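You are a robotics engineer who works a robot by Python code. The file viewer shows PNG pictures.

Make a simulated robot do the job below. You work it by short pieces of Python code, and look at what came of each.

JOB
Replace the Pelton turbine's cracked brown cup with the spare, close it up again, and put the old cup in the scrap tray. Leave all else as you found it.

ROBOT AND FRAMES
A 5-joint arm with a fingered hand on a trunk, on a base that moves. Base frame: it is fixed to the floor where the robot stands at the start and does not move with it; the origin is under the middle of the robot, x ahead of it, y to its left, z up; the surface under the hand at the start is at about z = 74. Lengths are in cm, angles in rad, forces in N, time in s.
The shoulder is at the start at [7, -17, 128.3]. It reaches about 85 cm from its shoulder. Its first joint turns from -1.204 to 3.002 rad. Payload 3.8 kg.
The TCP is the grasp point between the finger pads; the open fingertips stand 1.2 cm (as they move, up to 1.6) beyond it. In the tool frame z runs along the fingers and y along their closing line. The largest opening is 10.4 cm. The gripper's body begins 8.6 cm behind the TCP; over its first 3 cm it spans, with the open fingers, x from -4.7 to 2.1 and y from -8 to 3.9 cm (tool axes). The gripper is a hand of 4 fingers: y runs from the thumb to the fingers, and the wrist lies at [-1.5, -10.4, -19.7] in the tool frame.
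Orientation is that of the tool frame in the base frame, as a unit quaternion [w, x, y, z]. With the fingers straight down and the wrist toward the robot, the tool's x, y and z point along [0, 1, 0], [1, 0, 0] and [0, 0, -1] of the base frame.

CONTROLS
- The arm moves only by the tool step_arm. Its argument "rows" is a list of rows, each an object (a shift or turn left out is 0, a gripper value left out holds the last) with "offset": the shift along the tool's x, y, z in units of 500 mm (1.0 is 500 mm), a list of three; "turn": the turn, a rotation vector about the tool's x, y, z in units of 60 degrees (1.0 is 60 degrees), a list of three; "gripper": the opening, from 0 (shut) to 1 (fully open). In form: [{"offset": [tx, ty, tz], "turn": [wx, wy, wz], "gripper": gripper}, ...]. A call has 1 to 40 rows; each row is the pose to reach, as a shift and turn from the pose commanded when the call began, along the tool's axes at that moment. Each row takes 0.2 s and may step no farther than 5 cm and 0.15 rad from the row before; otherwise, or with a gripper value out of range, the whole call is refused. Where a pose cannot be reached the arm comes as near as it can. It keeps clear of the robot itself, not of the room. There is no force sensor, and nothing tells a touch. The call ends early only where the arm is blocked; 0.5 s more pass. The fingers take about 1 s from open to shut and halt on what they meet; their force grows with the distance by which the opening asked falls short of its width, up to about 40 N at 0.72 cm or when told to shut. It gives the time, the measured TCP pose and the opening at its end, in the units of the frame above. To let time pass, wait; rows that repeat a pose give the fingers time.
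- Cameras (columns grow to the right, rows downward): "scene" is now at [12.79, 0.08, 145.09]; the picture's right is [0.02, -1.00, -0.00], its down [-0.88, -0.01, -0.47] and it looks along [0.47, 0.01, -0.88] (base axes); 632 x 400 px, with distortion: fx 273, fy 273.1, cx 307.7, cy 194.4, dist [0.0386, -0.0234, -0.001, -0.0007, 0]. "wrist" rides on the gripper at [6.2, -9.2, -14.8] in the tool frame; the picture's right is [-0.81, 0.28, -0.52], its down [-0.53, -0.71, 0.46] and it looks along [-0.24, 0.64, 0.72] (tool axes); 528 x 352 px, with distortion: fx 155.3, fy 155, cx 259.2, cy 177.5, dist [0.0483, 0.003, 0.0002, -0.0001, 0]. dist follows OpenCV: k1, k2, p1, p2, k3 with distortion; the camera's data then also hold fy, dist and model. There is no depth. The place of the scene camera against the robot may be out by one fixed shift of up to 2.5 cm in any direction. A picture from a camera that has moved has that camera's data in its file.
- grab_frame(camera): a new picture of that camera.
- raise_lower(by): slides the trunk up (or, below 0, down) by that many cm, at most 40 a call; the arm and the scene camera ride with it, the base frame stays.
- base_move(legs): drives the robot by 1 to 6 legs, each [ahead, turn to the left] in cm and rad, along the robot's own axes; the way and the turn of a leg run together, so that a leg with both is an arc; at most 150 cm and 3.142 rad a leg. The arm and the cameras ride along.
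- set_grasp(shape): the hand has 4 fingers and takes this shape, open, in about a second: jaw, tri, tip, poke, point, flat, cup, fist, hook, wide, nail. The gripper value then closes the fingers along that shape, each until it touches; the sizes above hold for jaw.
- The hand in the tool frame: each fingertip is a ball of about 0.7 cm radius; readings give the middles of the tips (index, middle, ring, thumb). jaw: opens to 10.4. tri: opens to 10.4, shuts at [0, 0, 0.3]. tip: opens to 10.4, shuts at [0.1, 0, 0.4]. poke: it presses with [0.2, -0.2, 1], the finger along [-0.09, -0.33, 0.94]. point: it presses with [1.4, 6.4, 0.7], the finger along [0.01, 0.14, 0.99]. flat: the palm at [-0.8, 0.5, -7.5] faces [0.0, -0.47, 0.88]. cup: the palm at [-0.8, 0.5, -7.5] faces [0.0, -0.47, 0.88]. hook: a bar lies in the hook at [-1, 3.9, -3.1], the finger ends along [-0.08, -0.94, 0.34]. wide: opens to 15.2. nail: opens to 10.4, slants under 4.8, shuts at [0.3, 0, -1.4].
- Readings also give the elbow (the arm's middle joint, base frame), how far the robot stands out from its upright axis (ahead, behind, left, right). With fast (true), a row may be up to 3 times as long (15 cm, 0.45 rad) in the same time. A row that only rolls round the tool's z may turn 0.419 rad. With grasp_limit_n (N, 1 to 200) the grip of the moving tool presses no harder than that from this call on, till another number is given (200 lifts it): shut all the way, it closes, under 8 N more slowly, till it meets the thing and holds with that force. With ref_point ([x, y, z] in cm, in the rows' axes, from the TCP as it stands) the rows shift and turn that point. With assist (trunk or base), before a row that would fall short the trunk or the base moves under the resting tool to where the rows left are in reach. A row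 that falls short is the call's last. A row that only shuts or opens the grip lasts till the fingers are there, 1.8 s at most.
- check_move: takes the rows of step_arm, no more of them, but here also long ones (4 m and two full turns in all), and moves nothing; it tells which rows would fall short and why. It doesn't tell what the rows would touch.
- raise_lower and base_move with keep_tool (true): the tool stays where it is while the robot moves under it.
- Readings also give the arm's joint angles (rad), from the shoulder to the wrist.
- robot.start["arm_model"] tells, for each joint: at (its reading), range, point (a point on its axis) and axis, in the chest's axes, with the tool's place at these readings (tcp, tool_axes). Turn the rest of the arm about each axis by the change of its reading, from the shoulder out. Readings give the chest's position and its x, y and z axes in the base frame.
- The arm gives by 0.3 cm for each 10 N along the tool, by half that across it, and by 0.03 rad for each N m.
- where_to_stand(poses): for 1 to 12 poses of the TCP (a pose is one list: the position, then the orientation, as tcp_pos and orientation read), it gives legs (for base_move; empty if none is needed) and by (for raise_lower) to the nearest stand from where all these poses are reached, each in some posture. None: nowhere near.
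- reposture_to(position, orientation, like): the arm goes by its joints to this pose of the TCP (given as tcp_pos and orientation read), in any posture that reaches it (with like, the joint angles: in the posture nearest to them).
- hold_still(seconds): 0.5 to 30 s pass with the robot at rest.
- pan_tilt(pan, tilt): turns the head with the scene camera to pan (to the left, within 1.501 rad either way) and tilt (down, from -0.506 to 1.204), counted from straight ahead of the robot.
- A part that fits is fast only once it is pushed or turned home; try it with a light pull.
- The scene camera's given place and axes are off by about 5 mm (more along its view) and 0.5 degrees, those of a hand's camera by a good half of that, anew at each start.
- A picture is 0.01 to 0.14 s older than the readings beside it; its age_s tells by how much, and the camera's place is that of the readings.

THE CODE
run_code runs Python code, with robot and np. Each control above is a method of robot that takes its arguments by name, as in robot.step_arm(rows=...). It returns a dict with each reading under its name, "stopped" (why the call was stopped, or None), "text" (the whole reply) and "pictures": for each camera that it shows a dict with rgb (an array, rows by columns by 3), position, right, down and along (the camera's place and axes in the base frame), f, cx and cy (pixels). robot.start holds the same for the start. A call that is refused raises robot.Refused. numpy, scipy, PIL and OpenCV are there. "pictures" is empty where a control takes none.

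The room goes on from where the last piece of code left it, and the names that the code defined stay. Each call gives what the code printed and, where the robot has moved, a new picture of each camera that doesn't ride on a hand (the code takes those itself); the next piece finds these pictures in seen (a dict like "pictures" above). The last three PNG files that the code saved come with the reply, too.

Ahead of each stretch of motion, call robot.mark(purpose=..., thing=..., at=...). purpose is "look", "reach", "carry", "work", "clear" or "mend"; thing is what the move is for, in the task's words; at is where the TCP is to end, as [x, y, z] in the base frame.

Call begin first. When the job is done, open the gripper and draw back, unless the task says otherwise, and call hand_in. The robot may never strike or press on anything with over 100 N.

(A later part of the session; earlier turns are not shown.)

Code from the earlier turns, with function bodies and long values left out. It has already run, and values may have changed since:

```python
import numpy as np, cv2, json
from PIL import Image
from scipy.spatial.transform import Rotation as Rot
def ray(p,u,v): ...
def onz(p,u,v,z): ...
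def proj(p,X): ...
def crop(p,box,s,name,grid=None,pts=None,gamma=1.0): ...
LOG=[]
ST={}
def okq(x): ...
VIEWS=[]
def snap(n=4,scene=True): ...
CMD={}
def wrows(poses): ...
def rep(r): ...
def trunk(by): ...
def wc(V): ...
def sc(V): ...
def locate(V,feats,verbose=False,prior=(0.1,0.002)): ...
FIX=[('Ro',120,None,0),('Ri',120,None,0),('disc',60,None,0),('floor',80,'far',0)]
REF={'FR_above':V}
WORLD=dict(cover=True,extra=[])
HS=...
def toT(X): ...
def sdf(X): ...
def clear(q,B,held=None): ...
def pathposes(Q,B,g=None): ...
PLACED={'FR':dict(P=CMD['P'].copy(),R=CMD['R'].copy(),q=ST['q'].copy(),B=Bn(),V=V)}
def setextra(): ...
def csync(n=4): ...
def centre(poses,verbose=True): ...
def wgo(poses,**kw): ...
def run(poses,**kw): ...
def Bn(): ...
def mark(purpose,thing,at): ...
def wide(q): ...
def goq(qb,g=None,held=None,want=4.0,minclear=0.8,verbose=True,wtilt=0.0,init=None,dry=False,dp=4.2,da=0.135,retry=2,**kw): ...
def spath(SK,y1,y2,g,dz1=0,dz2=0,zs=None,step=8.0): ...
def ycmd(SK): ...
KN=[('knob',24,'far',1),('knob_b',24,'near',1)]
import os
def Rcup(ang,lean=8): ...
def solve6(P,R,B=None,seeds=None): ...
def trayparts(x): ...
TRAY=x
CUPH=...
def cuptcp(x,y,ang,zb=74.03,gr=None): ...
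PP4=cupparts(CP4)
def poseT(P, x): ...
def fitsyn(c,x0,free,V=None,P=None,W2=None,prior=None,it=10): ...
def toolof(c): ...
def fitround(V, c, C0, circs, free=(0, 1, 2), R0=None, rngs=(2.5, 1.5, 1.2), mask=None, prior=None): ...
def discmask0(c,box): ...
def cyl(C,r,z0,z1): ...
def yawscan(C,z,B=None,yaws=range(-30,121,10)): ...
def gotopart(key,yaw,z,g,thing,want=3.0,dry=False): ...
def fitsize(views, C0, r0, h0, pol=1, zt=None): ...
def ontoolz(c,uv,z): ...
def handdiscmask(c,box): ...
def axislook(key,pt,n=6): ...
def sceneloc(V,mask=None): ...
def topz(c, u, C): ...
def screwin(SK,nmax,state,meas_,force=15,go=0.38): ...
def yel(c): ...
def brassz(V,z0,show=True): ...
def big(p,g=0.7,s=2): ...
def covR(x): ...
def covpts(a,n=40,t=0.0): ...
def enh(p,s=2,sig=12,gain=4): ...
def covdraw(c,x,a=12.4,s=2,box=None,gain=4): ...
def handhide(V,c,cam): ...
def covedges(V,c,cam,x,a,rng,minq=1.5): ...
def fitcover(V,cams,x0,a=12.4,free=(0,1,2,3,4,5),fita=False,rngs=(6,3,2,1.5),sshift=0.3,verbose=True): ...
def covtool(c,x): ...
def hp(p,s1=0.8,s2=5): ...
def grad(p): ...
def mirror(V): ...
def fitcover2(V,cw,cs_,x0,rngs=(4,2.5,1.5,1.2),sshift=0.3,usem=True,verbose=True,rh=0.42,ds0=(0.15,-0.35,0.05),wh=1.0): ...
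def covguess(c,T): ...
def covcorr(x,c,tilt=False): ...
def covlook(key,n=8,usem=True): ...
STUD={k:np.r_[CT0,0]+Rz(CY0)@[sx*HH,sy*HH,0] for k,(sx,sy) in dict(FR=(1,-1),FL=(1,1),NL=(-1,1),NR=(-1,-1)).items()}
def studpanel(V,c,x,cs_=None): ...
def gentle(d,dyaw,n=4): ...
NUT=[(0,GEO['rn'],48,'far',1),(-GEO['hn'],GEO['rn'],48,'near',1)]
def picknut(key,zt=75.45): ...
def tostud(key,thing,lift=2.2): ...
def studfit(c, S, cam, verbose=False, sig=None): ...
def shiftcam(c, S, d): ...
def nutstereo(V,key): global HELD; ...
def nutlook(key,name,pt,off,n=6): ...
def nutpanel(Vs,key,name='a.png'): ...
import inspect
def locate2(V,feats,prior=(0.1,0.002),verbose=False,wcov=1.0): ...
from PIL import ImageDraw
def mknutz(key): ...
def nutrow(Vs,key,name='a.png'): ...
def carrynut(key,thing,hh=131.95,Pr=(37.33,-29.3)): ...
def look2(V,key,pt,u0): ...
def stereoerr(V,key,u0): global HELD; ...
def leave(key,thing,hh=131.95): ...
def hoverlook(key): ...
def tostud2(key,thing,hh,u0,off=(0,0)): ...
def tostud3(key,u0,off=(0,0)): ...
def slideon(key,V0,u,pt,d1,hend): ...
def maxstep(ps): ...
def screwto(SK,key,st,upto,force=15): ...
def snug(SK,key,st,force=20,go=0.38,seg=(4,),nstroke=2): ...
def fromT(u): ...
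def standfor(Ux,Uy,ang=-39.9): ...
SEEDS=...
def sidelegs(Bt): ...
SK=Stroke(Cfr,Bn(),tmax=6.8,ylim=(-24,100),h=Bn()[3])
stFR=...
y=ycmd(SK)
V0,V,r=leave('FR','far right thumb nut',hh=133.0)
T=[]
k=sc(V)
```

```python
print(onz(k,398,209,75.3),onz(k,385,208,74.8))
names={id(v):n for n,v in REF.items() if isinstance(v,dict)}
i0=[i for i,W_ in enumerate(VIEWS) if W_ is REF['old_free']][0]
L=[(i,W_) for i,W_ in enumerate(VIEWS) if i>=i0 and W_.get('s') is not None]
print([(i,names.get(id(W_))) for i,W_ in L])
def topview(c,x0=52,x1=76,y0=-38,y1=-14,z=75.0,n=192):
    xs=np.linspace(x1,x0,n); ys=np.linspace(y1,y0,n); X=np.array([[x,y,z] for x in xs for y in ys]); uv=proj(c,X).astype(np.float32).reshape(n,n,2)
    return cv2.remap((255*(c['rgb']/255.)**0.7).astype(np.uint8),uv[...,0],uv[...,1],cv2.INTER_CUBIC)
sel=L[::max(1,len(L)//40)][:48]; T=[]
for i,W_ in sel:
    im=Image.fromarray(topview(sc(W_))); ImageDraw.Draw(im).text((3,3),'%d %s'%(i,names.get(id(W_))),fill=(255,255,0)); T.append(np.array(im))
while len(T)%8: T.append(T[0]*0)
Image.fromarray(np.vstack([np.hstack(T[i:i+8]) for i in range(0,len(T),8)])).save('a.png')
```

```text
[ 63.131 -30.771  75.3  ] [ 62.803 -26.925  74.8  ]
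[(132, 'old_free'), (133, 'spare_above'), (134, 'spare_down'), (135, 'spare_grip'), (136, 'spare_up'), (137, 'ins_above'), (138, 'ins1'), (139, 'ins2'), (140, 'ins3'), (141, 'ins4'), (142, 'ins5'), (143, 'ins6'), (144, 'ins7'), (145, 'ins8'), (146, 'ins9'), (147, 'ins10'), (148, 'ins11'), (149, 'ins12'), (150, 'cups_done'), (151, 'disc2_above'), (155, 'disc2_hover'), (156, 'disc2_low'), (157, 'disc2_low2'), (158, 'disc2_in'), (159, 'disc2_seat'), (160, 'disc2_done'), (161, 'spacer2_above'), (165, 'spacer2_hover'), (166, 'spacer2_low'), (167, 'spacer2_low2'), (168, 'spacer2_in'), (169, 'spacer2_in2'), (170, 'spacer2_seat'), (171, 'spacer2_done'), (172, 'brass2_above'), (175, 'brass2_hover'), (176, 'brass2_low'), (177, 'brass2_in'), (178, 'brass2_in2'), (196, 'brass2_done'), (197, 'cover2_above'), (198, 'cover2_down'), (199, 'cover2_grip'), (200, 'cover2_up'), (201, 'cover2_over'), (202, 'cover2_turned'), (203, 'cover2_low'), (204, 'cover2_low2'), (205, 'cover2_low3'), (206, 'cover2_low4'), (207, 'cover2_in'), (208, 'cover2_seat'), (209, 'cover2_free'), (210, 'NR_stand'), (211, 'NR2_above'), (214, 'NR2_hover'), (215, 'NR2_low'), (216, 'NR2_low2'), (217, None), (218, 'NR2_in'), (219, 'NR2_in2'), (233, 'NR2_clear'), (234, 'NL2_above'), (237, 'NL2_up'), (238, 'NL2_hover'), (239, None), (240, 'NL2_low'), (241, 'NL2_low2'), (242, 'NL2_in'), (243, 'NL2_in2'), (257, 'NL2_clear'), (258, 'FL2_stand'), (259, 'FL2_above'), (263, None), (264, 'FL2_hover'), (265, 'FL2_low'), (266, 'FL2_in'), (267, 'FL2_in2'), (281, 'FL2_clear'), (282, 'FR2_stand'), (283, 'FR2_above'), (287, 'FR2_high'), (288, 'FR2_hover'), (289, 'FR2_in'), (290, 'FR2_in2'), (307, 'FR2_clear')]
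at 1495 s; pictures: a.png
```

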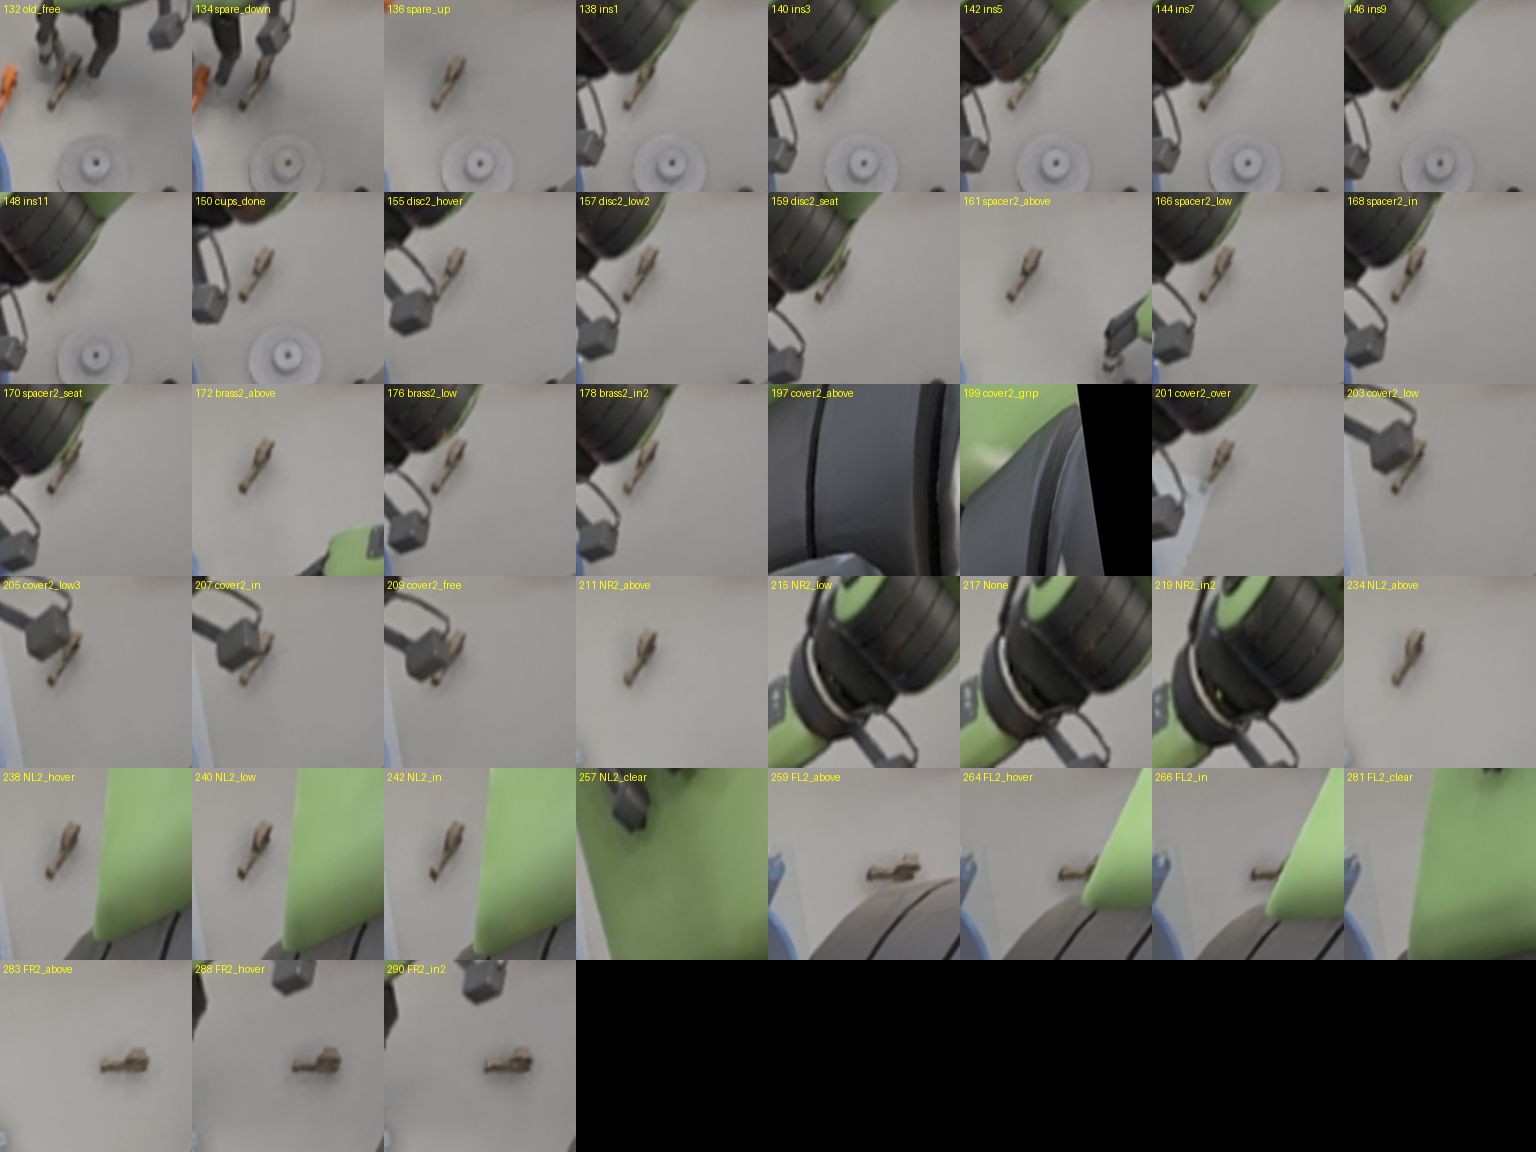

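```python
ii=[i for i,l in enumerate(LOG) if 1213<l.get('t',0)<1226]
for i in ii: print({k:(v.round(2).tolist() if isinstance(v,np.ndarray) else v) for k,v in LOG[i].items() if k in('t','P','q','chest','base','stopped')})
print(LOG[ii[0]].keys()); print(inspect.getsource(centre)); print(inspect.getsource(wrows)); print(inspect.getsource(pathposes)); print(HS)
T=[]
for i in (243,257,258,259,282,307):
    W_=VIEWS[i]; im=Image.fromarray(topview(sc(W_),54,74,-38,-18,75,400)); ImageDraw.Draw(im).text((3,3),'%d %s scene'%(i,names.get(id(W_))),fill=(255,255,0)); a=np.array(im)
    c=wc(W_); X=np.array([[64,-28,75.]]); b=topview(c,54,74,-38,-18,75,400) if (X[0]-c['position'])@c['along']>3 else a*0
    T.append(np.vstack([a,b]))
Image.fromarray(np.hstack(T)).resize((1800,600)).save('a.png')
```

```text
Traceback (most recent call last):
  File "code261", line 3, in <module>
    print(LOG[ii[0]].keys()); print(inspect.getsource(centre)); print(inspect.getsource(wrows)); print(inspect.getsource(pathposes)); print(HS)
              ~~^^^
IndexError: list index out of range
at 1495 s; pictures: none, as the robot has not moved
```

```python
print(LOG[-1].keys())
print(HS)
T=[]
for i in (243,257,258,259,282,307):
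    W_=VIEWS[i]; im=Image.fromarray(topview(sc(W_),54,74,-38,-18,75,300)); ImageDraw.Draw(im).text((3,3),'%d %s scene'%(i,names.get(id(W_))),fill=(255,255,0)); a=np.array(im)
    c=wc(W_); X=np.array([[64,-28,75.]]); b=topview(c,54,74,-38,-18,75,300) if (X[0]-c['position'])@c['along']>3 else a*0
    T.append(np.vstack([a,b]))
Image.fromarray(np.hstack(T)).save('a.png')
```

```text
dict_keys(['stopped', 'clock', 'tcp_pos', 'orientation', 'gripper_width', 'shape', 'fingertips', 'joint angles', 'elbow', 'trunk travel left (down, up)', 'robot x, y, heading', 'stands out', 'chest position', 'chest axes', 'head pan, tilt'])
[[  0.85   2.4    0.3    0.9 ]
 [ -0.85   2.4    0.3    0.9 ]
 [  0.    -2.5    0.3    0.95]
 [  0.9    3.6   -2.8    1.3 ]
 [ -1.     3.6   -2.8    1.3 ]
 [ -0.5    3.3   -6.     2.  ]
 [  0.    -3.6   -2.8    1.5 ]
 [  0.    -4.6   -6.2    2.3 ]
 [ -2.6    1.    -5.2    1.9 ]
 [ -1.2   -0.5  -10.     4.  ]
 [ -1.3   -5.   -13.     4.3 ]
 [ -1.5  -10.4  -19.7    5.  ]
 [  6.3   -9.2  -15.     3.5 ]
 [  2.5   -9.5  -17.     3.  ]]
at 1495 s; pictures: a.png
```

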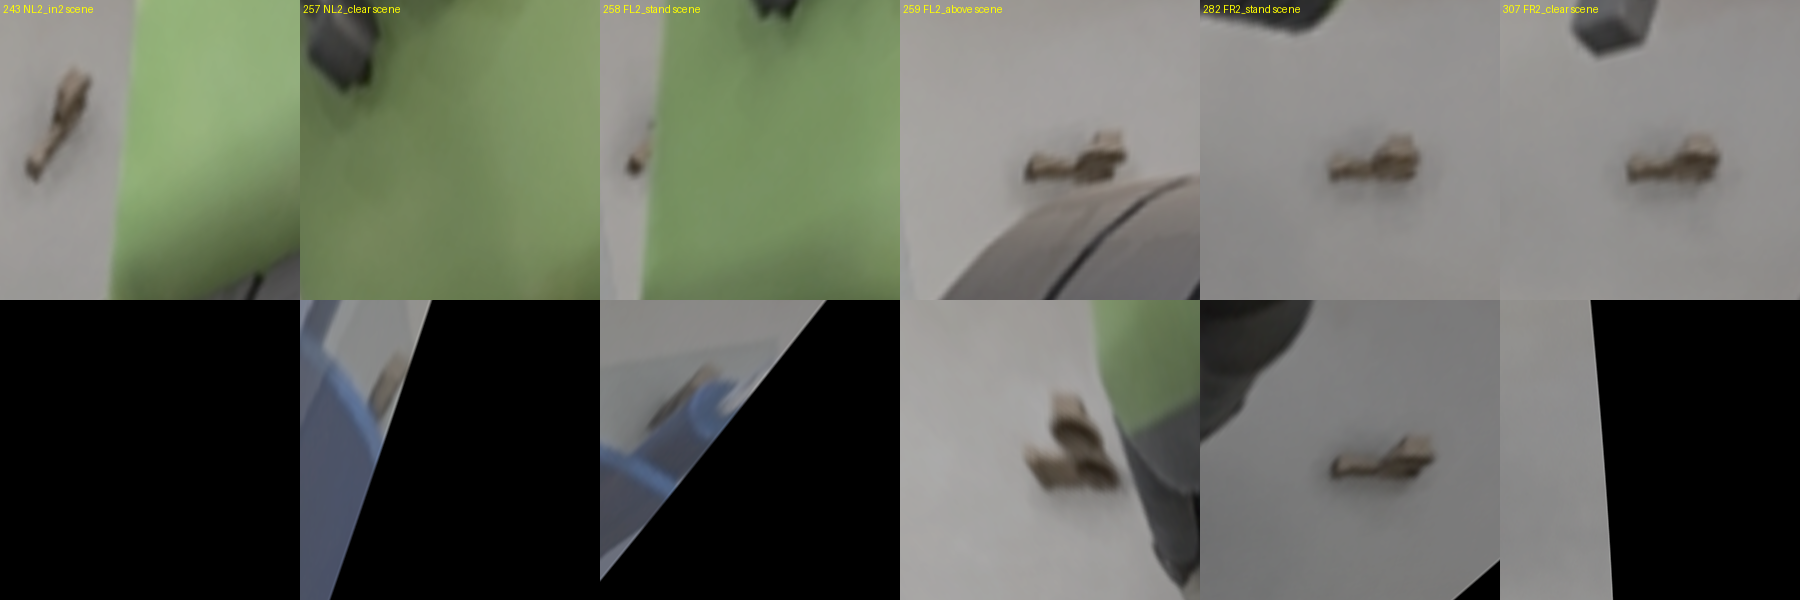

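```python
T=[]
for nm,c in (('w259',wc(VIEWS[259])),('w282',wc(VIEWS[282])),('s307',sc(VIEWS[307])),('s283',sc(VIEWS[283]))):
    x,e,b=fitsyn(c,[62.7,-30.9,-88,74.03-82.171],(0,1,2),it=15); print(nm,x,e)
    uv=proj(c,np.vstack(poseT(PP4,x)[:3])); m=uv.mean(0); s=max(16,int(np.ptp(uv,axis=0).max()*0.7)); 
    crop(c,(int(m[0])-s,int(m[1])-s,int(m[0])+s,int(m[1])+s),max(1,400//(2*s)),'_t.png',10,pts=uv,gamma=0.6); T.append(np.array(Image.open('_t.png').resize((400,400))))
os.remove('_t.png'); Image.fromarray(np.hstack(T)).save('a.png')
B=Bn()
for ang in (-88,-75,-60):
    for lean in (0,7,15,25):
        S=[s for s in solve6(cuptcp(62.7,-30.9,ang),Rcup(ang,lean),B,SEEDS) if okq(s)]; print('  cup pick ang',ang,'lean',lean,[s.round(2).tolist() for s in S])
for lean in (0,7,15,25):
    for ang in (-30,-45,-60,-75,-90):
        S=[s for s in solve6(cuptcp(85.5,-39.0,ang,74.3),Rcup(ang,lean),B,SEEDS) if okq(s)]
        if S: print('  tray lean',lean,'ang',ang,[s.round(2).tolist() for s in S])
```

```text
w259 [ 63.025 -30.981 -90.183  -8.141   0.      0.   ] 5.436768069297977
w282 [ 62.849 -31.306 -92.283  -8.141   0.      0.   ] 2.6012916607580396
s307 [ 62.805 -30.913 -92.135  -8.141   0.      0.   ] 2.907911891423011
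s283 [ 62.809 -30.938 -92.356  -8.141   0.      0.   ] 3.1155596014772216
  cup pick ang -88 lean 0 []
  cup pick ang -88 lean 7 [[-0.39, 0.7, 1.36, -0.73, 1.18, 138.2]]
  cup pick ang -88 lean 15 [[-0.42, 0.77, 1.57, -1.01, 1.16, 133.43]]
  cup pick ang -88 lean 25 [[-0.41, 0.84, 1.75, -1.33, 1.08, 127.6]]
  cup pick ang -75 lean 0 [[-0.93, 1.32, 1.74, -0.55, 1.84, 126.57]]
  cup pick ang -75 lean 7 [[-1.05, 1.51, 1.84, -0.73, 1.99, 124.55]]
  cup pick ang -75 lean 15 [[-0.47, 0.79, 1.53, -0.8, 1.02, 134.47]]
  cup pick ang -75 lean 25 [[-0.53, 0.92, 1.8, -1.14, 1.03, 127.31]]
  cup pick ang -60 lean 0 [[-0.89, 1.26, 1.63, -0.3, 1.56, 127.88]]
  cup pick ang -60 lean 7 [[-0.89, 1.27, 1.72, -0.48, 1.5, 127.2]]
  cup pick ang -60 lean 15 [[-0.88, 1.28, 1.81, -0.69, 1.42, 125.81]]
  cup pick ang -60 lean 25 []
  tray lean 0 ang -45 [[-0.95, 1.81, 0.43, 1.06, 1.91, 98.33]]
  tray lean 0 ang -60 [[-1.0, 1.76, 0.7, 0.64, 2.07, 107.29]]
  tray lean 0 ang -75 [[-1.11, 1.78, 0.83, 0.36, 2.34, 111.43]]
  tray lean 7 ang -30 [[-0.92, 1.85, 0.32, 1.24, 1.66, 93.71], [-0.92, 1.85, 0.31, 1.25, 1.66, 93.67], [-0.92, 1.85, 0.31, 1.25, 1.66, 93.65], [-0.92, 1.85, 0.32, 1.24, 1.66, 93.74], [-0.92, 1.85, 0.31, 1.25, 1.66, 93.59]]
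  tray lean 7 ang -45 [[-0.97, 1.75, 0.69, 0.71, 1.78, 106.44]]
  tray lean 7 ang -60 [[-1.05, 1.77, 0.83, 0.42, 2.02, 110.68]]
  tray lean 15 ang -30 [[-0.91, 1.72, 0.71, 0.74, 1.45, 106.54]]
  tray lean 15 ang -45 [[-0.98, 1.72, 0.86, 0.43, 1.67, 110.64]]
  tray lean 15 ang -60 [[-1.12, 1.79, 0.94, 0.19, 1.98, 113.22]]
  tray lean 25 ang -30 [[-0.86, 1.64, 0.92, 0.4, 1.25, 111.35]]
  tray lean 25 ang -45 [[-0.97, 1.7, 1.03, 0.12, 1.54, 113.22]]
at 1495 s; pictures: a.png
```

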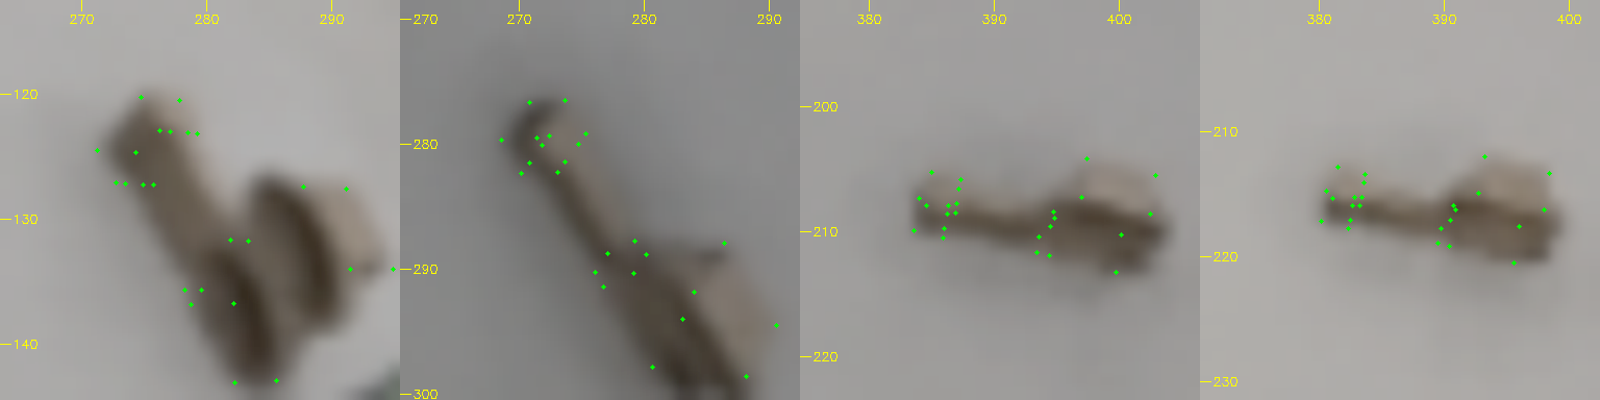

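```python
T=[]
KS=[sc(VIEWS[i]) for i in (234,259,283)]
for k in KS:
    m=proj(k,np.array([fromT([44,-40])+[0,0,90]]))[0]; b=(int(m[0])-55,int(m[1])-60,int(m[0])+55,int(m[1])+70); print(b,k['position'])
    crop(k,b,5,'_t.png',10,gamma=0.7); T.append(np.array(Image.open('_t.png')))
os.remove('_t.png'); Image.fromarray(np.hstack(T)).save('a.png')
```

```text
(356, 14, 466, 144) [ -1.593 -17.917 148.528]
(441, 51, 551, 181) [ 11.808   6.46  148.478]
(369, 64, 479, 194) [ 15.282 -14.133 154.518]
at 1495 s; pictures: a.png
```

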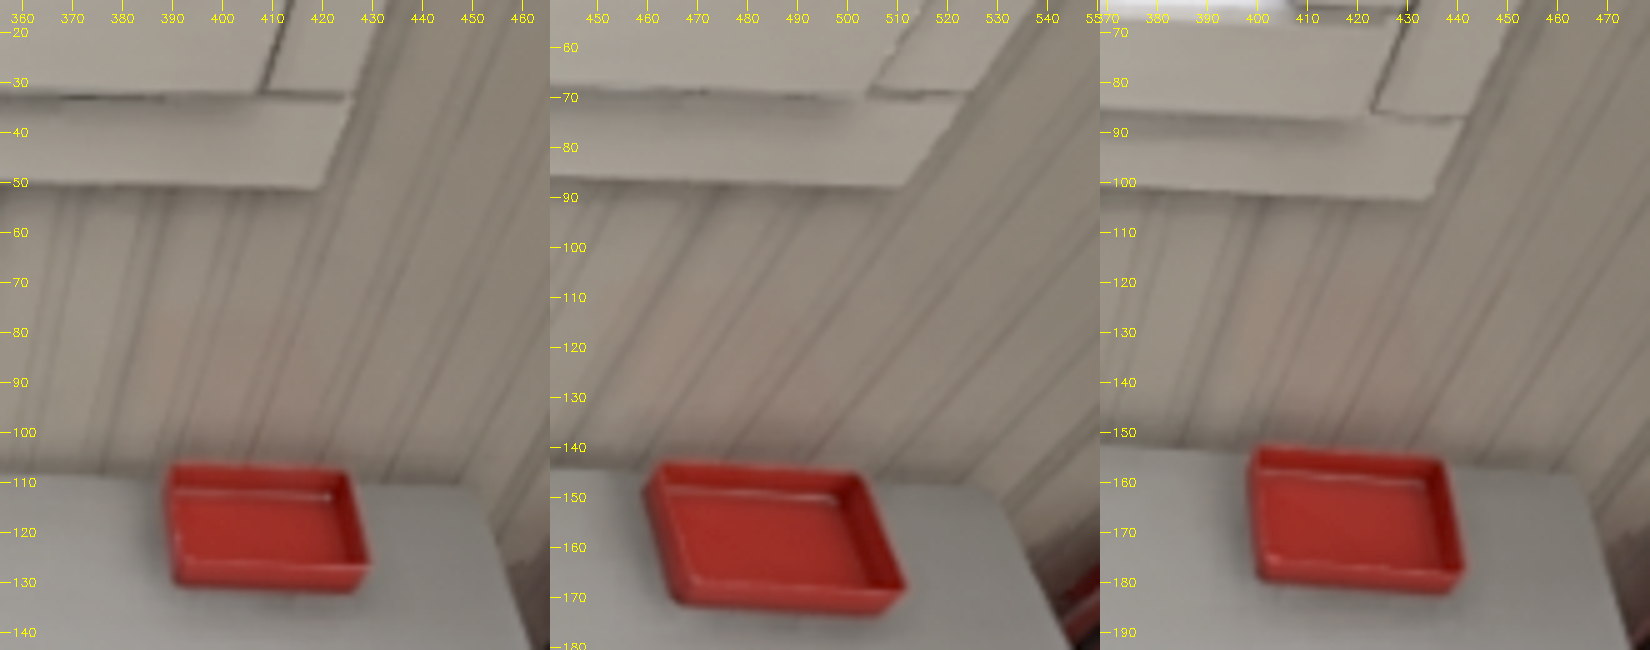

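```python
def tri3(cs,us):
    A=np.zeros((3,3)); b=np.zeros(3)
    for c,u in zip(cs,us):
        d=ray(c,*u); d=d/np.linalg.norm(d); M=np.eye(3)-np.outer(d,d); A+=M; b+=M@c['position']
    X=np.linalg.solve(A,b); return X,[np.linalg.norm(proj(c,X)[0]-u).round(1) for c,u in zip(cs,us)]
for nm,us in (('apron corner',[(419.6,51.3),(511.2,88.2),(434.2,103.5)]),('frame corner',[(408.0,31.8),(504.4,69.6),(423.2,85.6)]),('casing corner',[(425.6,33.0),(524.6,69.0),(442.2,87.4)]),('table corner',[(450.6,111.2),(529.0,148.4),(464.4,158.6)]),('tray far right',[(424.6,108.2),(502.6,145.6),(436.8,155.4)]),('tray near right',[(429.4,126.6),(511.6,167.4),(441.2,177.8)])):
    X,e=tri3(KS,us); print(nm,X.round(1),'U',toT(X[None])[0].round(1),e)
```

```text
apron corner [ 93.4 -34.8  97.1] U [ 45.9 -40.6  97.1] [np.float64(0.3), np.float64(0.1), np.float64(0.3)]
frame corner [ 91.8 -29.2 103.4] U [ 45.2 -34.9 103.4] [np.float64(0.5), np.float64(1.0), np.float64(1.0)]
casing corner [ 93.3 -34.7 103. ] U [ 45.8 -40.5 103. ] [np.float64(0.8), np.float64(0.6), np.float64(0.6)]
table corner [ 95.6 -54.5  74. ] U [ 44.8 -60.5  74. ] [np.float64(0.1), np.float64(0.1), np.float64(0.2)]
tray far right [ 91.6 -43.5  77. ] U [ 42.7 -48.9  77. ] [np.float64(0.3), np.float64(0.2), np.float64(0.3)]
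tray near right [ 82.  -45.2  76.7] U [ 33.  -49.   76.7] [np.float64(0.3), np.float64(0.8), np.float64(0.5)]
at 1495 s; pictures: none, as the robot has not moved
```

```python
src=inspect.getsource(sdf).replace('41-U[:,0]','45.5-U[:,0]').replace('sdbox(U,[37,-40,98],[50,100,200])','sdbox(U,[43.5,-42,95],[50,100,200])')
exec(src)
CUPX=np.array([62.85,-31.05,-92.0]); PLACED['old']['C']=np.array([63.1,-31.05,77.3]); setextra(); WORLD['extra'].append(np.array([63.0,-27.2,74.7,0.9])); print(WORLD)
B=Bn()
for ang in (-92,-86,-82,-78):
    for lean in (-7,0,5):
        for roll in (-10,-5,0,5,10):
            R=Rcup(ang,lean)@Rot.from_rotvec([np.radians(roll),0,0]).as_matrix()
            S=[s for s in solve6(cuptcp(CUPX[0],CUPX[1],-92),R,B,SEEDS+[np.r_[-1.0,1.35,1.75,-0.6,2.0,50]]) if okq(s)]
            if S: print(ang,lean,roll,[(s.round(2).tolist(),round(float(wide(s[:5])),1)) for s in S])
```

```text
{'cover': True, 'extra': [array([ 63.1 , -31.05,  76.1 ,   1.3 ]), array([ 63. , -27.2,  74.7,   0.9])], 'zc': 87.4, 'boxes': []}
-92 -7 0 [([-0.96, 1.35, 1.78, -0.66, 2.19, 125.9], 24.4)]
-92 0 -5 [([-0.77, 1.13, 1.8, -0.87, 1.83, 126.85], 64.3), ([-0.93, 1.34, 1.88, -0.89, 2.09, 124.32], 44.3)]
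-92 0 0 [([-0.32, 0.64, 1.16, -0.53, 1.25, 141.84], 80.6)]
-92 5 -5 [([-0.64, 0.97, 1.74, -0.94, 1.58, 128.87], 67.9)]
-92 5 0 [([-0.37, 0.69, 1.33, -0.73, 1.25, 138.71], 74.9)]
-86 -7 -5 [([0.12, 0.5, 0.14, 0.3, 0.96, 149.27], 11.7)]
-86 -7 0 [([-0.9, 1.26, 1.71, -0.55, 2.0, 127.23], 28.5)]
-86 -7 5 [([-1.07, 1.49, 1.72, -0.48, 2.28, 125.99], 8.4)]
-86 0 0 [([-1.08, 1.53, 1.83, -0.72, 2.24, 124.77], 11.8)]
-86 5 -5 [([-0.75, 1.11, 1.8, -0.87, 1.67, 126.94], 65.2), ([-0.94, 1.37, 1.89, -0.9, 1.99, 123.94], 40.5)]
-86 5 0 [([-0.34, 0.66, 1.22, -0.58, 1.13, 140.78], 79.4)]
-82 -7 -5 [([-0.18, 0.57, 0.72, 0.01, 1.08, 146.38], 66.6)]
-82 -7 0 [([-0.87, 1.23, 1.67, -0.48, 1.9, 127.84], 28.2)]
-82 -7 5 [([-1.04, 1.46, 1.69, -0.42, 2.18, 126.26], 9.6)]
-82 0 0 [([-1.01, 1.43, 1.8, -0.66, 2.07, 125.4], 17.6)]
-78 -7 -10 [([0.08, 0.51, 0.15, 0.44, 0.89, 148.25], 11.1)]
-78 -7 -5 [([-0.51, 0.78, 1.28, -0.25, 1.32, 137.61], 63.9)]
-78 -7 0 [([-0.86, 1.21, 1.64, -0.41, 1.83, 128.22], 26.6)]
-78 -7 5 [([-1.02, 1.43, 1.67, -0.36, 2.09, 126.48], 10.3)]
-78 0 -5 [([0.09, 0.5, 0.23, 0.23, 0.79, 149.56], 13.4)]
-78 0 0 [([-0.96, 1.36, 1.76, -0.59, 1.93, 126.15], 21.5)]
-78 5 0 [([-1.06, 1.51, 1.83, -0.71, 2.06, 124.71], 13.0)]
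at 1495 s; pictures: none, as the robot has not moved
```

```python
TP=fromT([37.2,-44.0]); print(TP)
for lean in (-7,-4,0):
    for ang in (-60,-70,-80,-90):
        S=[s for s in solve6(cuptcp(TP[0],TP[1],ang,74.3),Rcup(ang,lean),B,SEEDS+[np.r_[-1.0,1.75,0.7,0.6,2.1,30]]) if okq(s)]
        if S: print('  tray lean',lean,'ang',ang,[(s.round(2).tolist(),round(float(wide(s[:5])),1)) for s in S])
for ang,lean in ((-92,-7),(-90,-5),(-88,-4)):
    S=[s for s in solve6(cuptcp(CUPX[0],CUPX[1],-92),Rcup(ang,lean),B,[np.r_[-1.0,1.35,1.75,-0.6,2.0,50]]) if okq(s)]; print(ang,lean,S)
xg=[s for s in solve6(cuptcp(CUPX[0],CUPX[1],-92),Rcup(-90,-5),B,[np.r_[-1.0,1.35,1.75,-0.6,2.0,50]]) if okq(s)][0]
goq(xg[:5],g=0.3,dp=2.8,want=5.0,dry=True)
```

```text
[ 85.397 -39.538   0.   ]
  tray lean -7 ang -60 [([-0.95, 1.77, 0.51, 0.92, 2.15, 101.44], 20.6)]
  tray lean -7 ang -70 [([-0.99, 1.74, 0.68, 0.65, 2.26, 106.93], 17.7)]
  tray lean -7 ang -80 [([-1.06, 1.74, 0.79, 0.44, 2.42, 110.19], 15.0)]
  tray lean -4 ang -60 [([-0.97, 1.75, 0.6, 0.79, 2.11, 104.43], 19.3)]
  tray lean -4 ang -70 [([-1.02, 1.74, 0.73, 0.56, 2.24, 108.5], 16.5)]
  tray lean -4 ang -80 [([-1.1, 1.76, 0.82, 0.38, 2.42, 111.23], 14.2)]
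  tray lean 0 ang -60 [([-1.0, 1.75, 0.69, 0.65, 2.06, 107.28], 17.4)]
  tray lean 0 ang -70 [([-1.06, 1.76, 0.79, 0.45, 2.23, 110.26], 14.9)]
-92 -7 [array([ -0.965,   1.353,   1.779,  -0.662,   2.194, 125.903])]
-90 -5 [array([ -0.997,   1.402,   1.793,  -0.673,   2.204, 125.526])]
-88 -4 [array([ -0.995,   1.402,   1.79 ,  -0.663,   2.164, 125.574])]
0 [ 53.7 -10.8  94. ] tilt 1 yaw 84 [-0.9   1.84  2.03 -0.11  1.39] clear 1.7 (2)
4 [ 57.3 -10.3  95.1] tilt 3 yaw 75 [-0.86  1.84  2.01 -0.22  1.5 ] clear 3.2 (2)
8 [ 60.7 -13.6  93.1] tilt 3 yaw 57 [-0.89  1.75  1.96 -0.35  1.66] clear 4.4 (2)
12 [ 62.4 -18.5  90.2] tilt 1 yaw 40 [-0.93  1.65  1.9  -0.46  1.81] clear 7.5 (0)
16 [ 63.  -24.2  87.2] tilt 2 yaw 23 [-0.97  1.54  1.85 -0.55  1.97] clear 10.3 (2)
20 [ 63.1 -30.7  84.5] tilt 5 yaw 2 [-1.    1.41  1.8  -0.66  2.18] clear 6.2 (1)
21 [ 63.1 -31.   84.4] tilt 5 yaw -0 [-1.    1.4   1.79 -0.67  2.2 ] clear 6.1 (2)
NOT RUN 1.7161317896810948 22
at 1495 s; pictures: none, as the robot has not moved
```

```python
mark('reach','old brown cup',cuptcp(CUPX[0],CUPX[1],-92))
r=goq(xg[:5],g=0.3,dp=2.8,want=5.0,verbose=False)
V=snap(6); REF['old2_above']=V; c=wc(V)
x,e,b=fitsyn(c,[*CUPX,74.03-82.171],(0,1,2),V=V,it=15); print(x,e); P,R=toolof(c); print('TCP',P,'want',cuptcp(x[0],x[1],x[2]),'cmd',CMD['P'])
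k=sc(V); xs,e,b=fitsyn(k,[*CUPX,74.03-82.171],(0,1,2),it=15); print(xs,e)
uv=proj(c,np.vstack(poseT(PP4,x)[:3])); crop(c,(190,180,290,260),9,'a.png',10,pts=uv,gamma=0.6)
```

```text
t 1499.6 P [ 63.15 -31.06  84.36] yaw -0.2 err [ 0.024 -0.02  -0.044] [ 0.003  0.003 -0.004] q [-0.991  1.391  1.789 -0.67   2.194] h 133.08 g 2.86
[ 62.824 -31.15  -92.802  -8.141   0.      0.   ] 4.060098798630174
TCP [ 63.197 -31.138  84.284] want [ 63.1   -31.144  76.98 ] cmd [ 63.126 -31.04   84.404]
[ 62.799 -30.889 -92.857  -8.141   0.      0.   ] 3.1700097659522424
at 1500 s; pictures: scene, a.png
```

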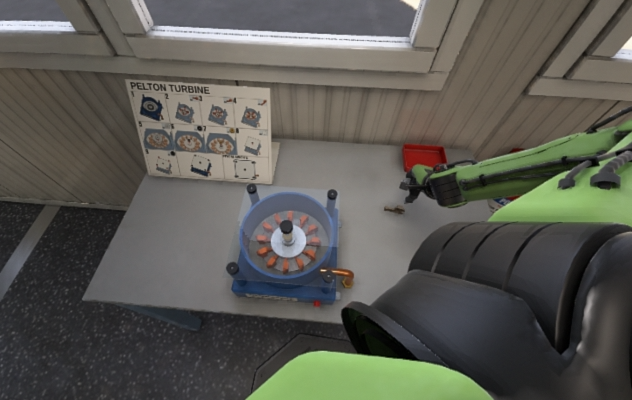

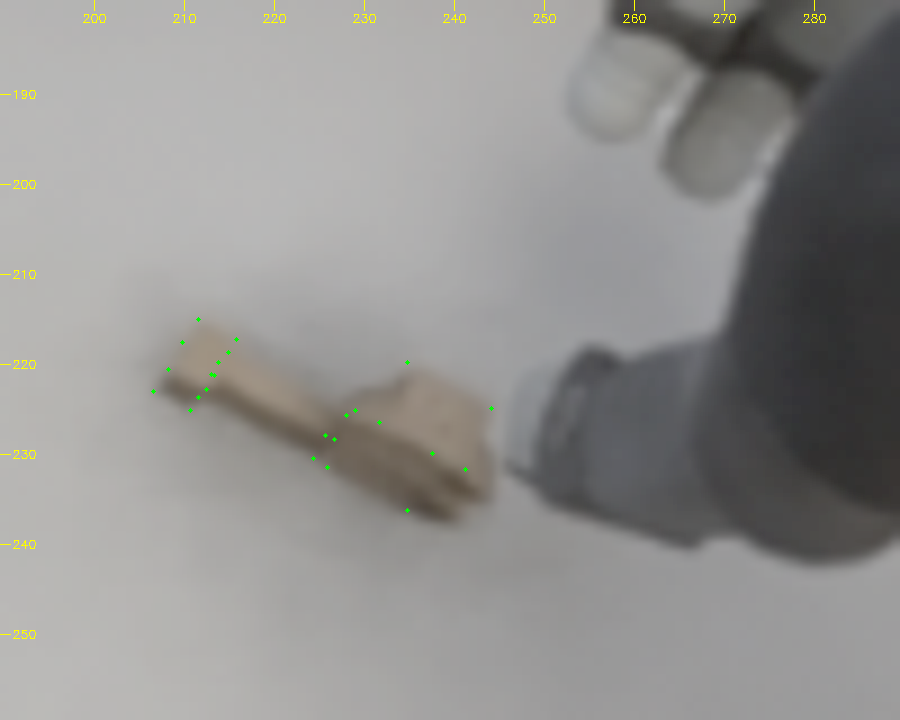

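```python
r=trunk(-7.5); csync(); rep(r)
Va=snap(4); REF['old2_down']=Va; c=wc(Va); x,e,b=fitsyn(c,[*x[:3],74.03-82.171],(0,1,2),V=Va,it=15); P,R=toolof(c); want=cuptcp(x[0],x[1],x[2]); print(x,e,'TCP',P,'want',want)
if np.linalg.norm((P-want)[:2])<0.35:
    r=wgo([(CMD['P'],CMD['R'],0.0)],grasp_limit_n=12); rep(r); LOG[-1]['loaded']=True; print(ST['tips'][[0,1,3]].ravel())
Vb=snap(4); REF['old2_grip']=Vb
T=[]
for W_ in (Va,Vb,REF['spare_grip']):
    crop(W_['w'],(205,170,295,260),5,'_t.png',20,gamma=0.55); T.append(np.array(Image.open('_t.png')))
os.remove('_t.png'); Image.fromarray(np.hstack(T)).save('a.png')
```

```text
t 1501.0 P [ 63.09 -31.11  76.85] yaw -0.2 err [-0.036 -0.07  -0.054] [ 0.003  0.    -0.004] q [-0.995  1.398  1.792 -0.672  2.203] h 125.49 g 2.86
[ 62.88  -31.19  -91.941  -8.141   0.      0.   ] 5.187075777316801 TCP [ 63.105 -31.063  76.976] want [ 63.156 -31.18   76.98 ]
t 1502.3 P [ 63.1  -31.15  76.81] yaw -0.1 err [ 0.039 -0.103 -0.084] [ 0.001  0.002 -0.001] q [-0.998  1.401  1.792 -0.672  2.204] h 125.42 g 0.5
[ 0.93  0.74  0.58 -0.86  1.03  0.38 -0.01 -1.2   0.34]
at 1502 s; pictures: scene, a.png
```

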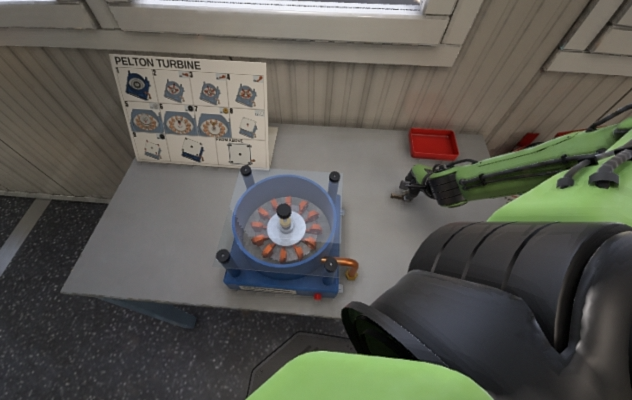

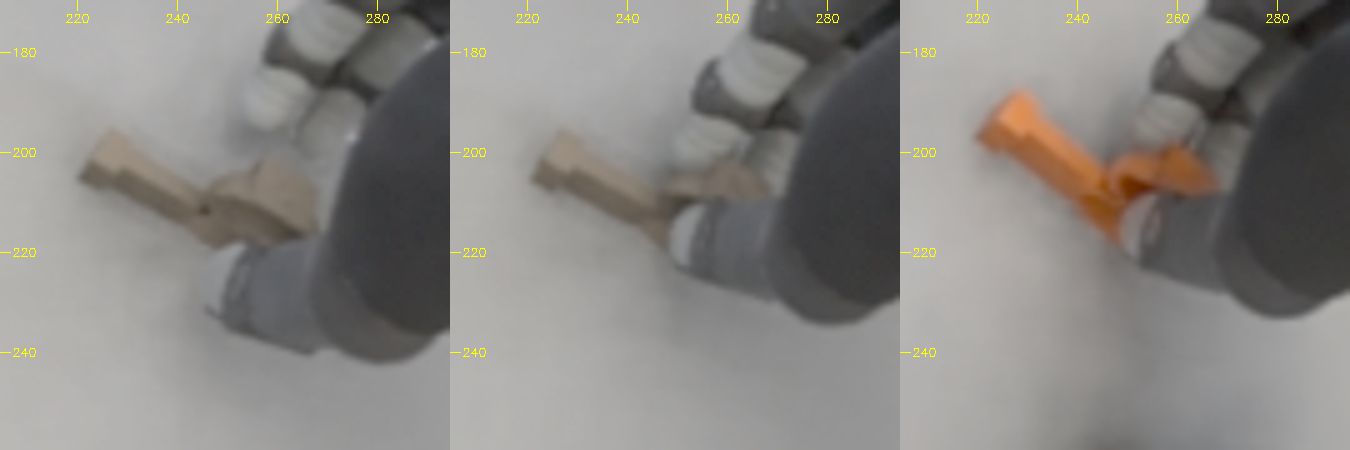

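```python
TP=fromT([36.9,-44.0]); TT=cuptcp(TP[0],TP[1],-70,74.3)
mark('carry','old brown cup to the scrap tray',TT)
r=trunk(2.5); csync(); rep(r); print(ST['tips'][[0,1,3]].ravel())
Vc=snap(4); REF['old2_up']=Vc
T=[]
for W_ in (Vb,Vc):
    crop(W_['w'],(205,170,295,260),5,'_t.png',20,gamma=0.55); T.append(np.array(Image.open('_t.png')))
os.remove('_t.png'); Image.fromarray(np.hstack(T)).save('a.png')
PLACED['old']['on']=False; setextra(); print(WORLD)
xt=[s for s in solve6(TT,Rcup(-70,-3),Bn(),[np.r_[-1.0,1.75,0.7,0.6,2.1,30]]) if okq(s)][0]; print(xt,TT,toT(TT[None]))
goq(xt[:5],held=CUPH,dp=2.6,want=5.0,wtilt=2,dry=True)
B=Bn()
for h in np.linspace(B[3],xt[5],5):
    B2=B.copy(); B2[3]=h; cl=clear(xt[:5],B2,CUPH); print(round(h,1),cl.min().round(1),cl.argmin())
```

```text
t 1503.3 P [ 63.17 -31.21  79.4 ] yaw -0.1 err [ 0.109 -0.163  0.006] [ 0.003  0.    -0.001] q [-0.995  1.396  1.792 -0.672  2.199] h 128.06 g 0.42
[ 1.01  0.77  0.41 -0.71  0.98  0.41 -0.01 -1.2   0.34]
{'cover': True, 'extra': [], 'zc': 87.4, 'boxes': []}
[ -1.031   1.738   0.763   0.518   2.23  109.525] [ 85.353 -39.474  77.25 ] [[ 37.167 -43.93   77.25 ]]
0 [ 63.6 -30.9  79.5] tilt 5 yaw 1 [-0.99  1.41  1.78 -0.66  2.2 ] clear 2.6 (16)
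4 [ 69.6 -30.4  81.8] tilt 3 yaw 9 [-1.    1.55  1.62 -0.45  2.19] clear 4.8 (16)
8 [ 73.6 -31.9  83.2] tilt 2 yaw 13 [-1.02  1.61  1.46 -0.26  2.18] clear 6.2 (16)
12 [ 76.9 -34.2  84.8] tilt 1 yaw 16 [-1.03  1.65  1.3  -0.08  2.18] clear 7.8 (16)
16 [ 80.6 -37.5  88. ] tilt 1 yaw 18 [-1.05  1.67  1.07  0.17  2.19] clear 5.4 (5)
20 [ 84.6 -39.7  94.1] tilt 3 yaw 19 [-1.04  1.72  0.81  0.46  2.22] clear 2.3 (5)
22 [ 85.4 -39.5  95.7] tilt 3 yaw 20 [-1.03  1.74  0.76  0.52  2.23] clear 1.6 (5)
NOT RUN 1.6301545997539746 23
128.0 1.6 5
123.3 1.6 5
118.7 2.4 5
114.1 2.9 5
109.5 0.3 16
at 1503 s; pictures: scene, a.png
```

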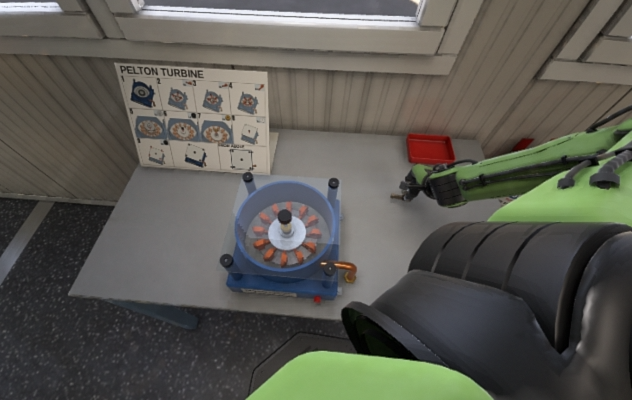

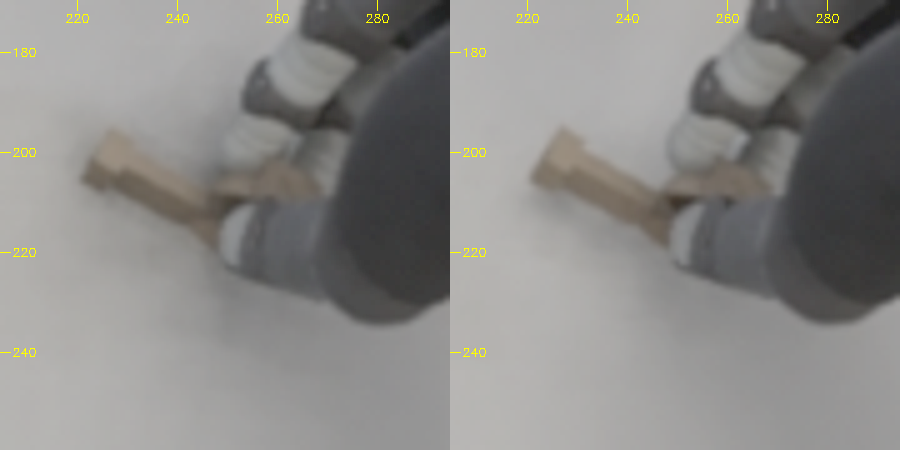

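```python
r=goq(xt[:5],held=CUPH,dp=2.3,want=5.0,wtilt=2,verbose=False)
V=snap(6); REF['old2_over']=V; c=wc(V); P,R=toolof(c); print('TCP',P,toT(P[None]),ST['tips'][[0,1,3]].ravel(),r['text'].split('\n')[-4])
pts=np.vstack([proj(c,trayparts(TRAY)[0]),proj(c,np.array([[P[0],P[1],74.3]]))])
crop(c,(150,150,330,300),6,'a.png',20,pts=pts,gamma=0.6)
Image.fromarray((255*(c['rgb']/255.)**0.7).astype(np.uint8)).resize((1056,704),Image.LANCZOS).save('b.png')
```

```text
t 1509.1 P [ 85.44 -39.39  95.66] yaw 19.8 err [ 0.087  0.084 -0.015] [ 0.     0.004 -0.004] q [-1.035  1.742  0.766  0.517  2.239] h 128.09 g 0.46
TCP [ 85.325 -39.373  95.638] [[ 37.156 -43.826  95.638]] [ 1.01  0.77  0.41 -0.86  0.88  0.5   0.07 -1.27  0.33] stands out: [40.0, 27.2, 30.9, 81.9]
at 1509 s; pictures: scene, a.png, b.png
```

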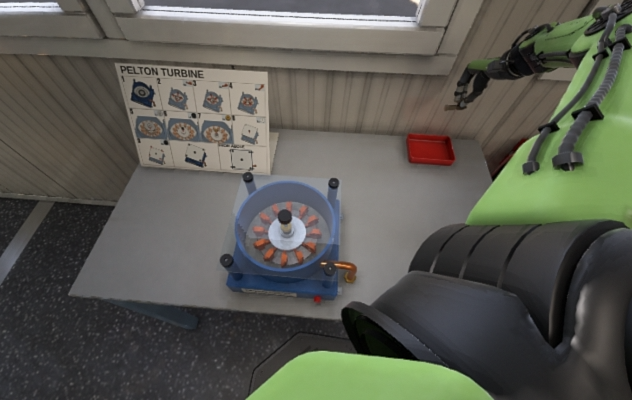

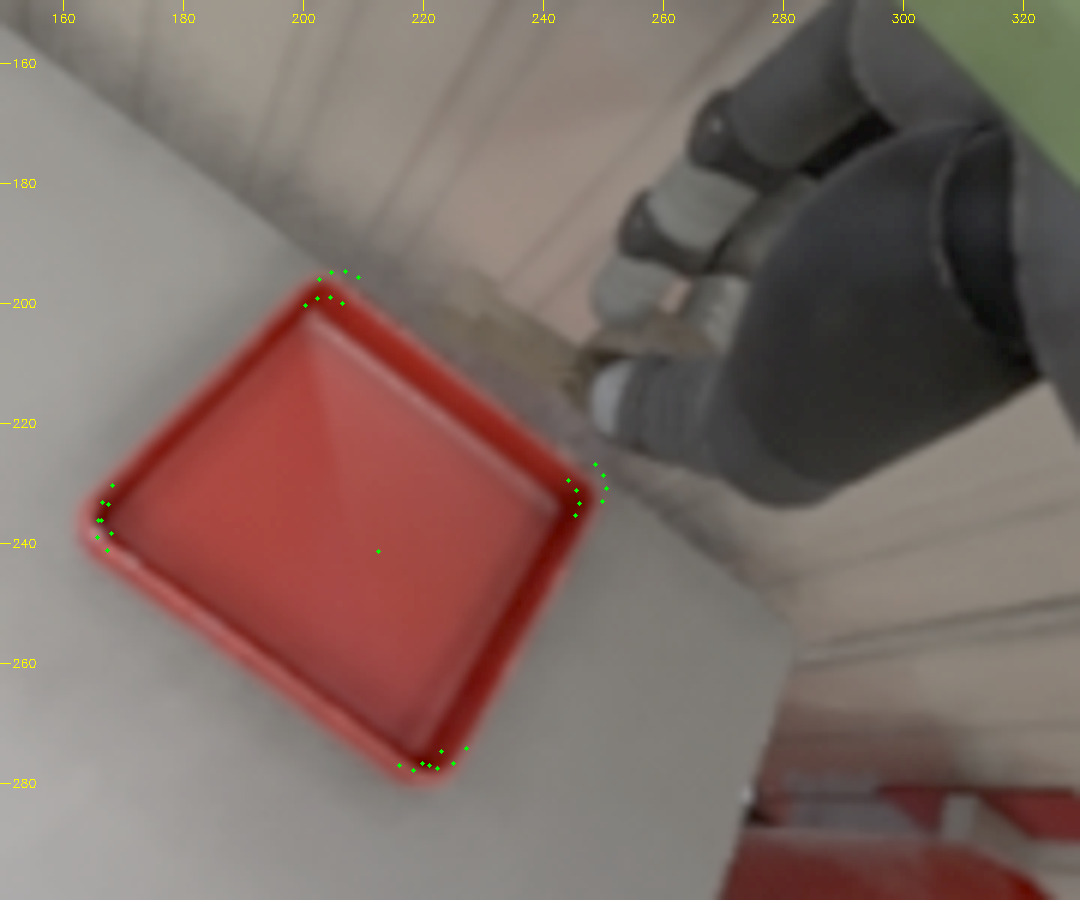

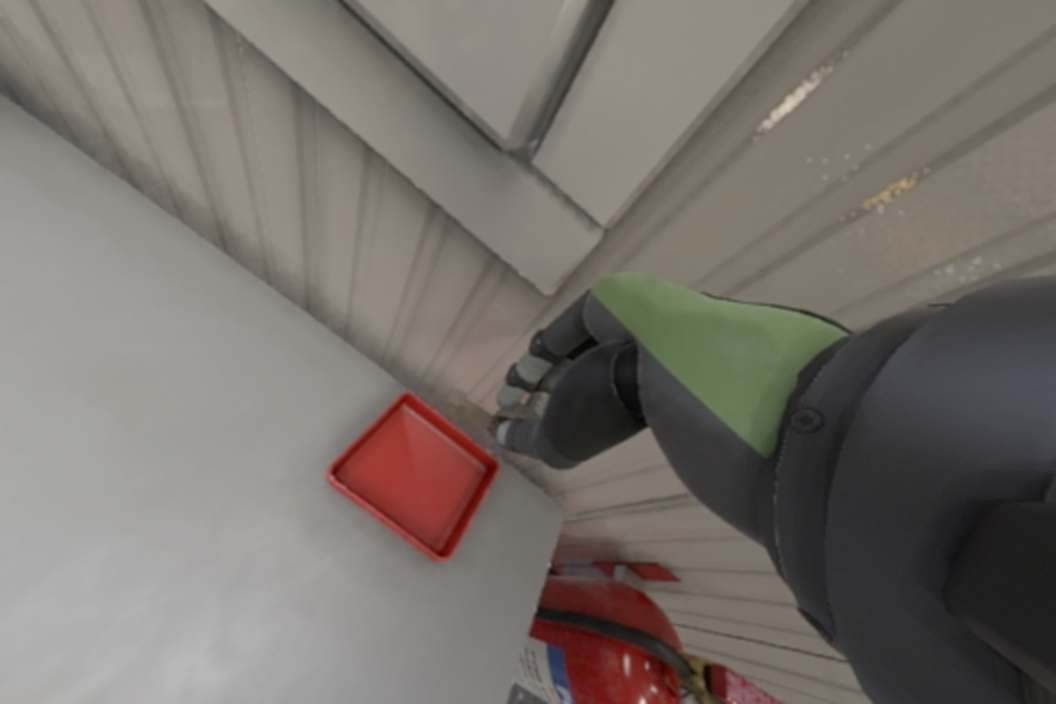

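```python
r=trunk(77.7-95.65); csync(); rep(r); print(r['stopped'])
V=snap(6); REF['old2_low']=V; c=wc(V); P,R=toolof(c); print('TCP',P,toT(P[None]),ST['tips'][[0,1,3]].ravel())
crop(c,(170,130,330,280),6,'a.png',20,gamma=0.6)
```

```text
t 1511.7 P [ 85.49 -39.38  77.74] yaw 20.0 err [0.137 0.094 0.015] [ 0.004 -0.001  0.001] q [-1.028  1.74   0.763  0.52   2.232] h 110.01 g 0.49
None
TCP [ 85.476 -39.341  77.823] [[ 37.31  -43.819  77.823]] [ 1.01  0.77  0.41 -0.86  0.88  0.5   0.06 -1.21  0.32]
at 1512 s; pictures: scene, a.png
```

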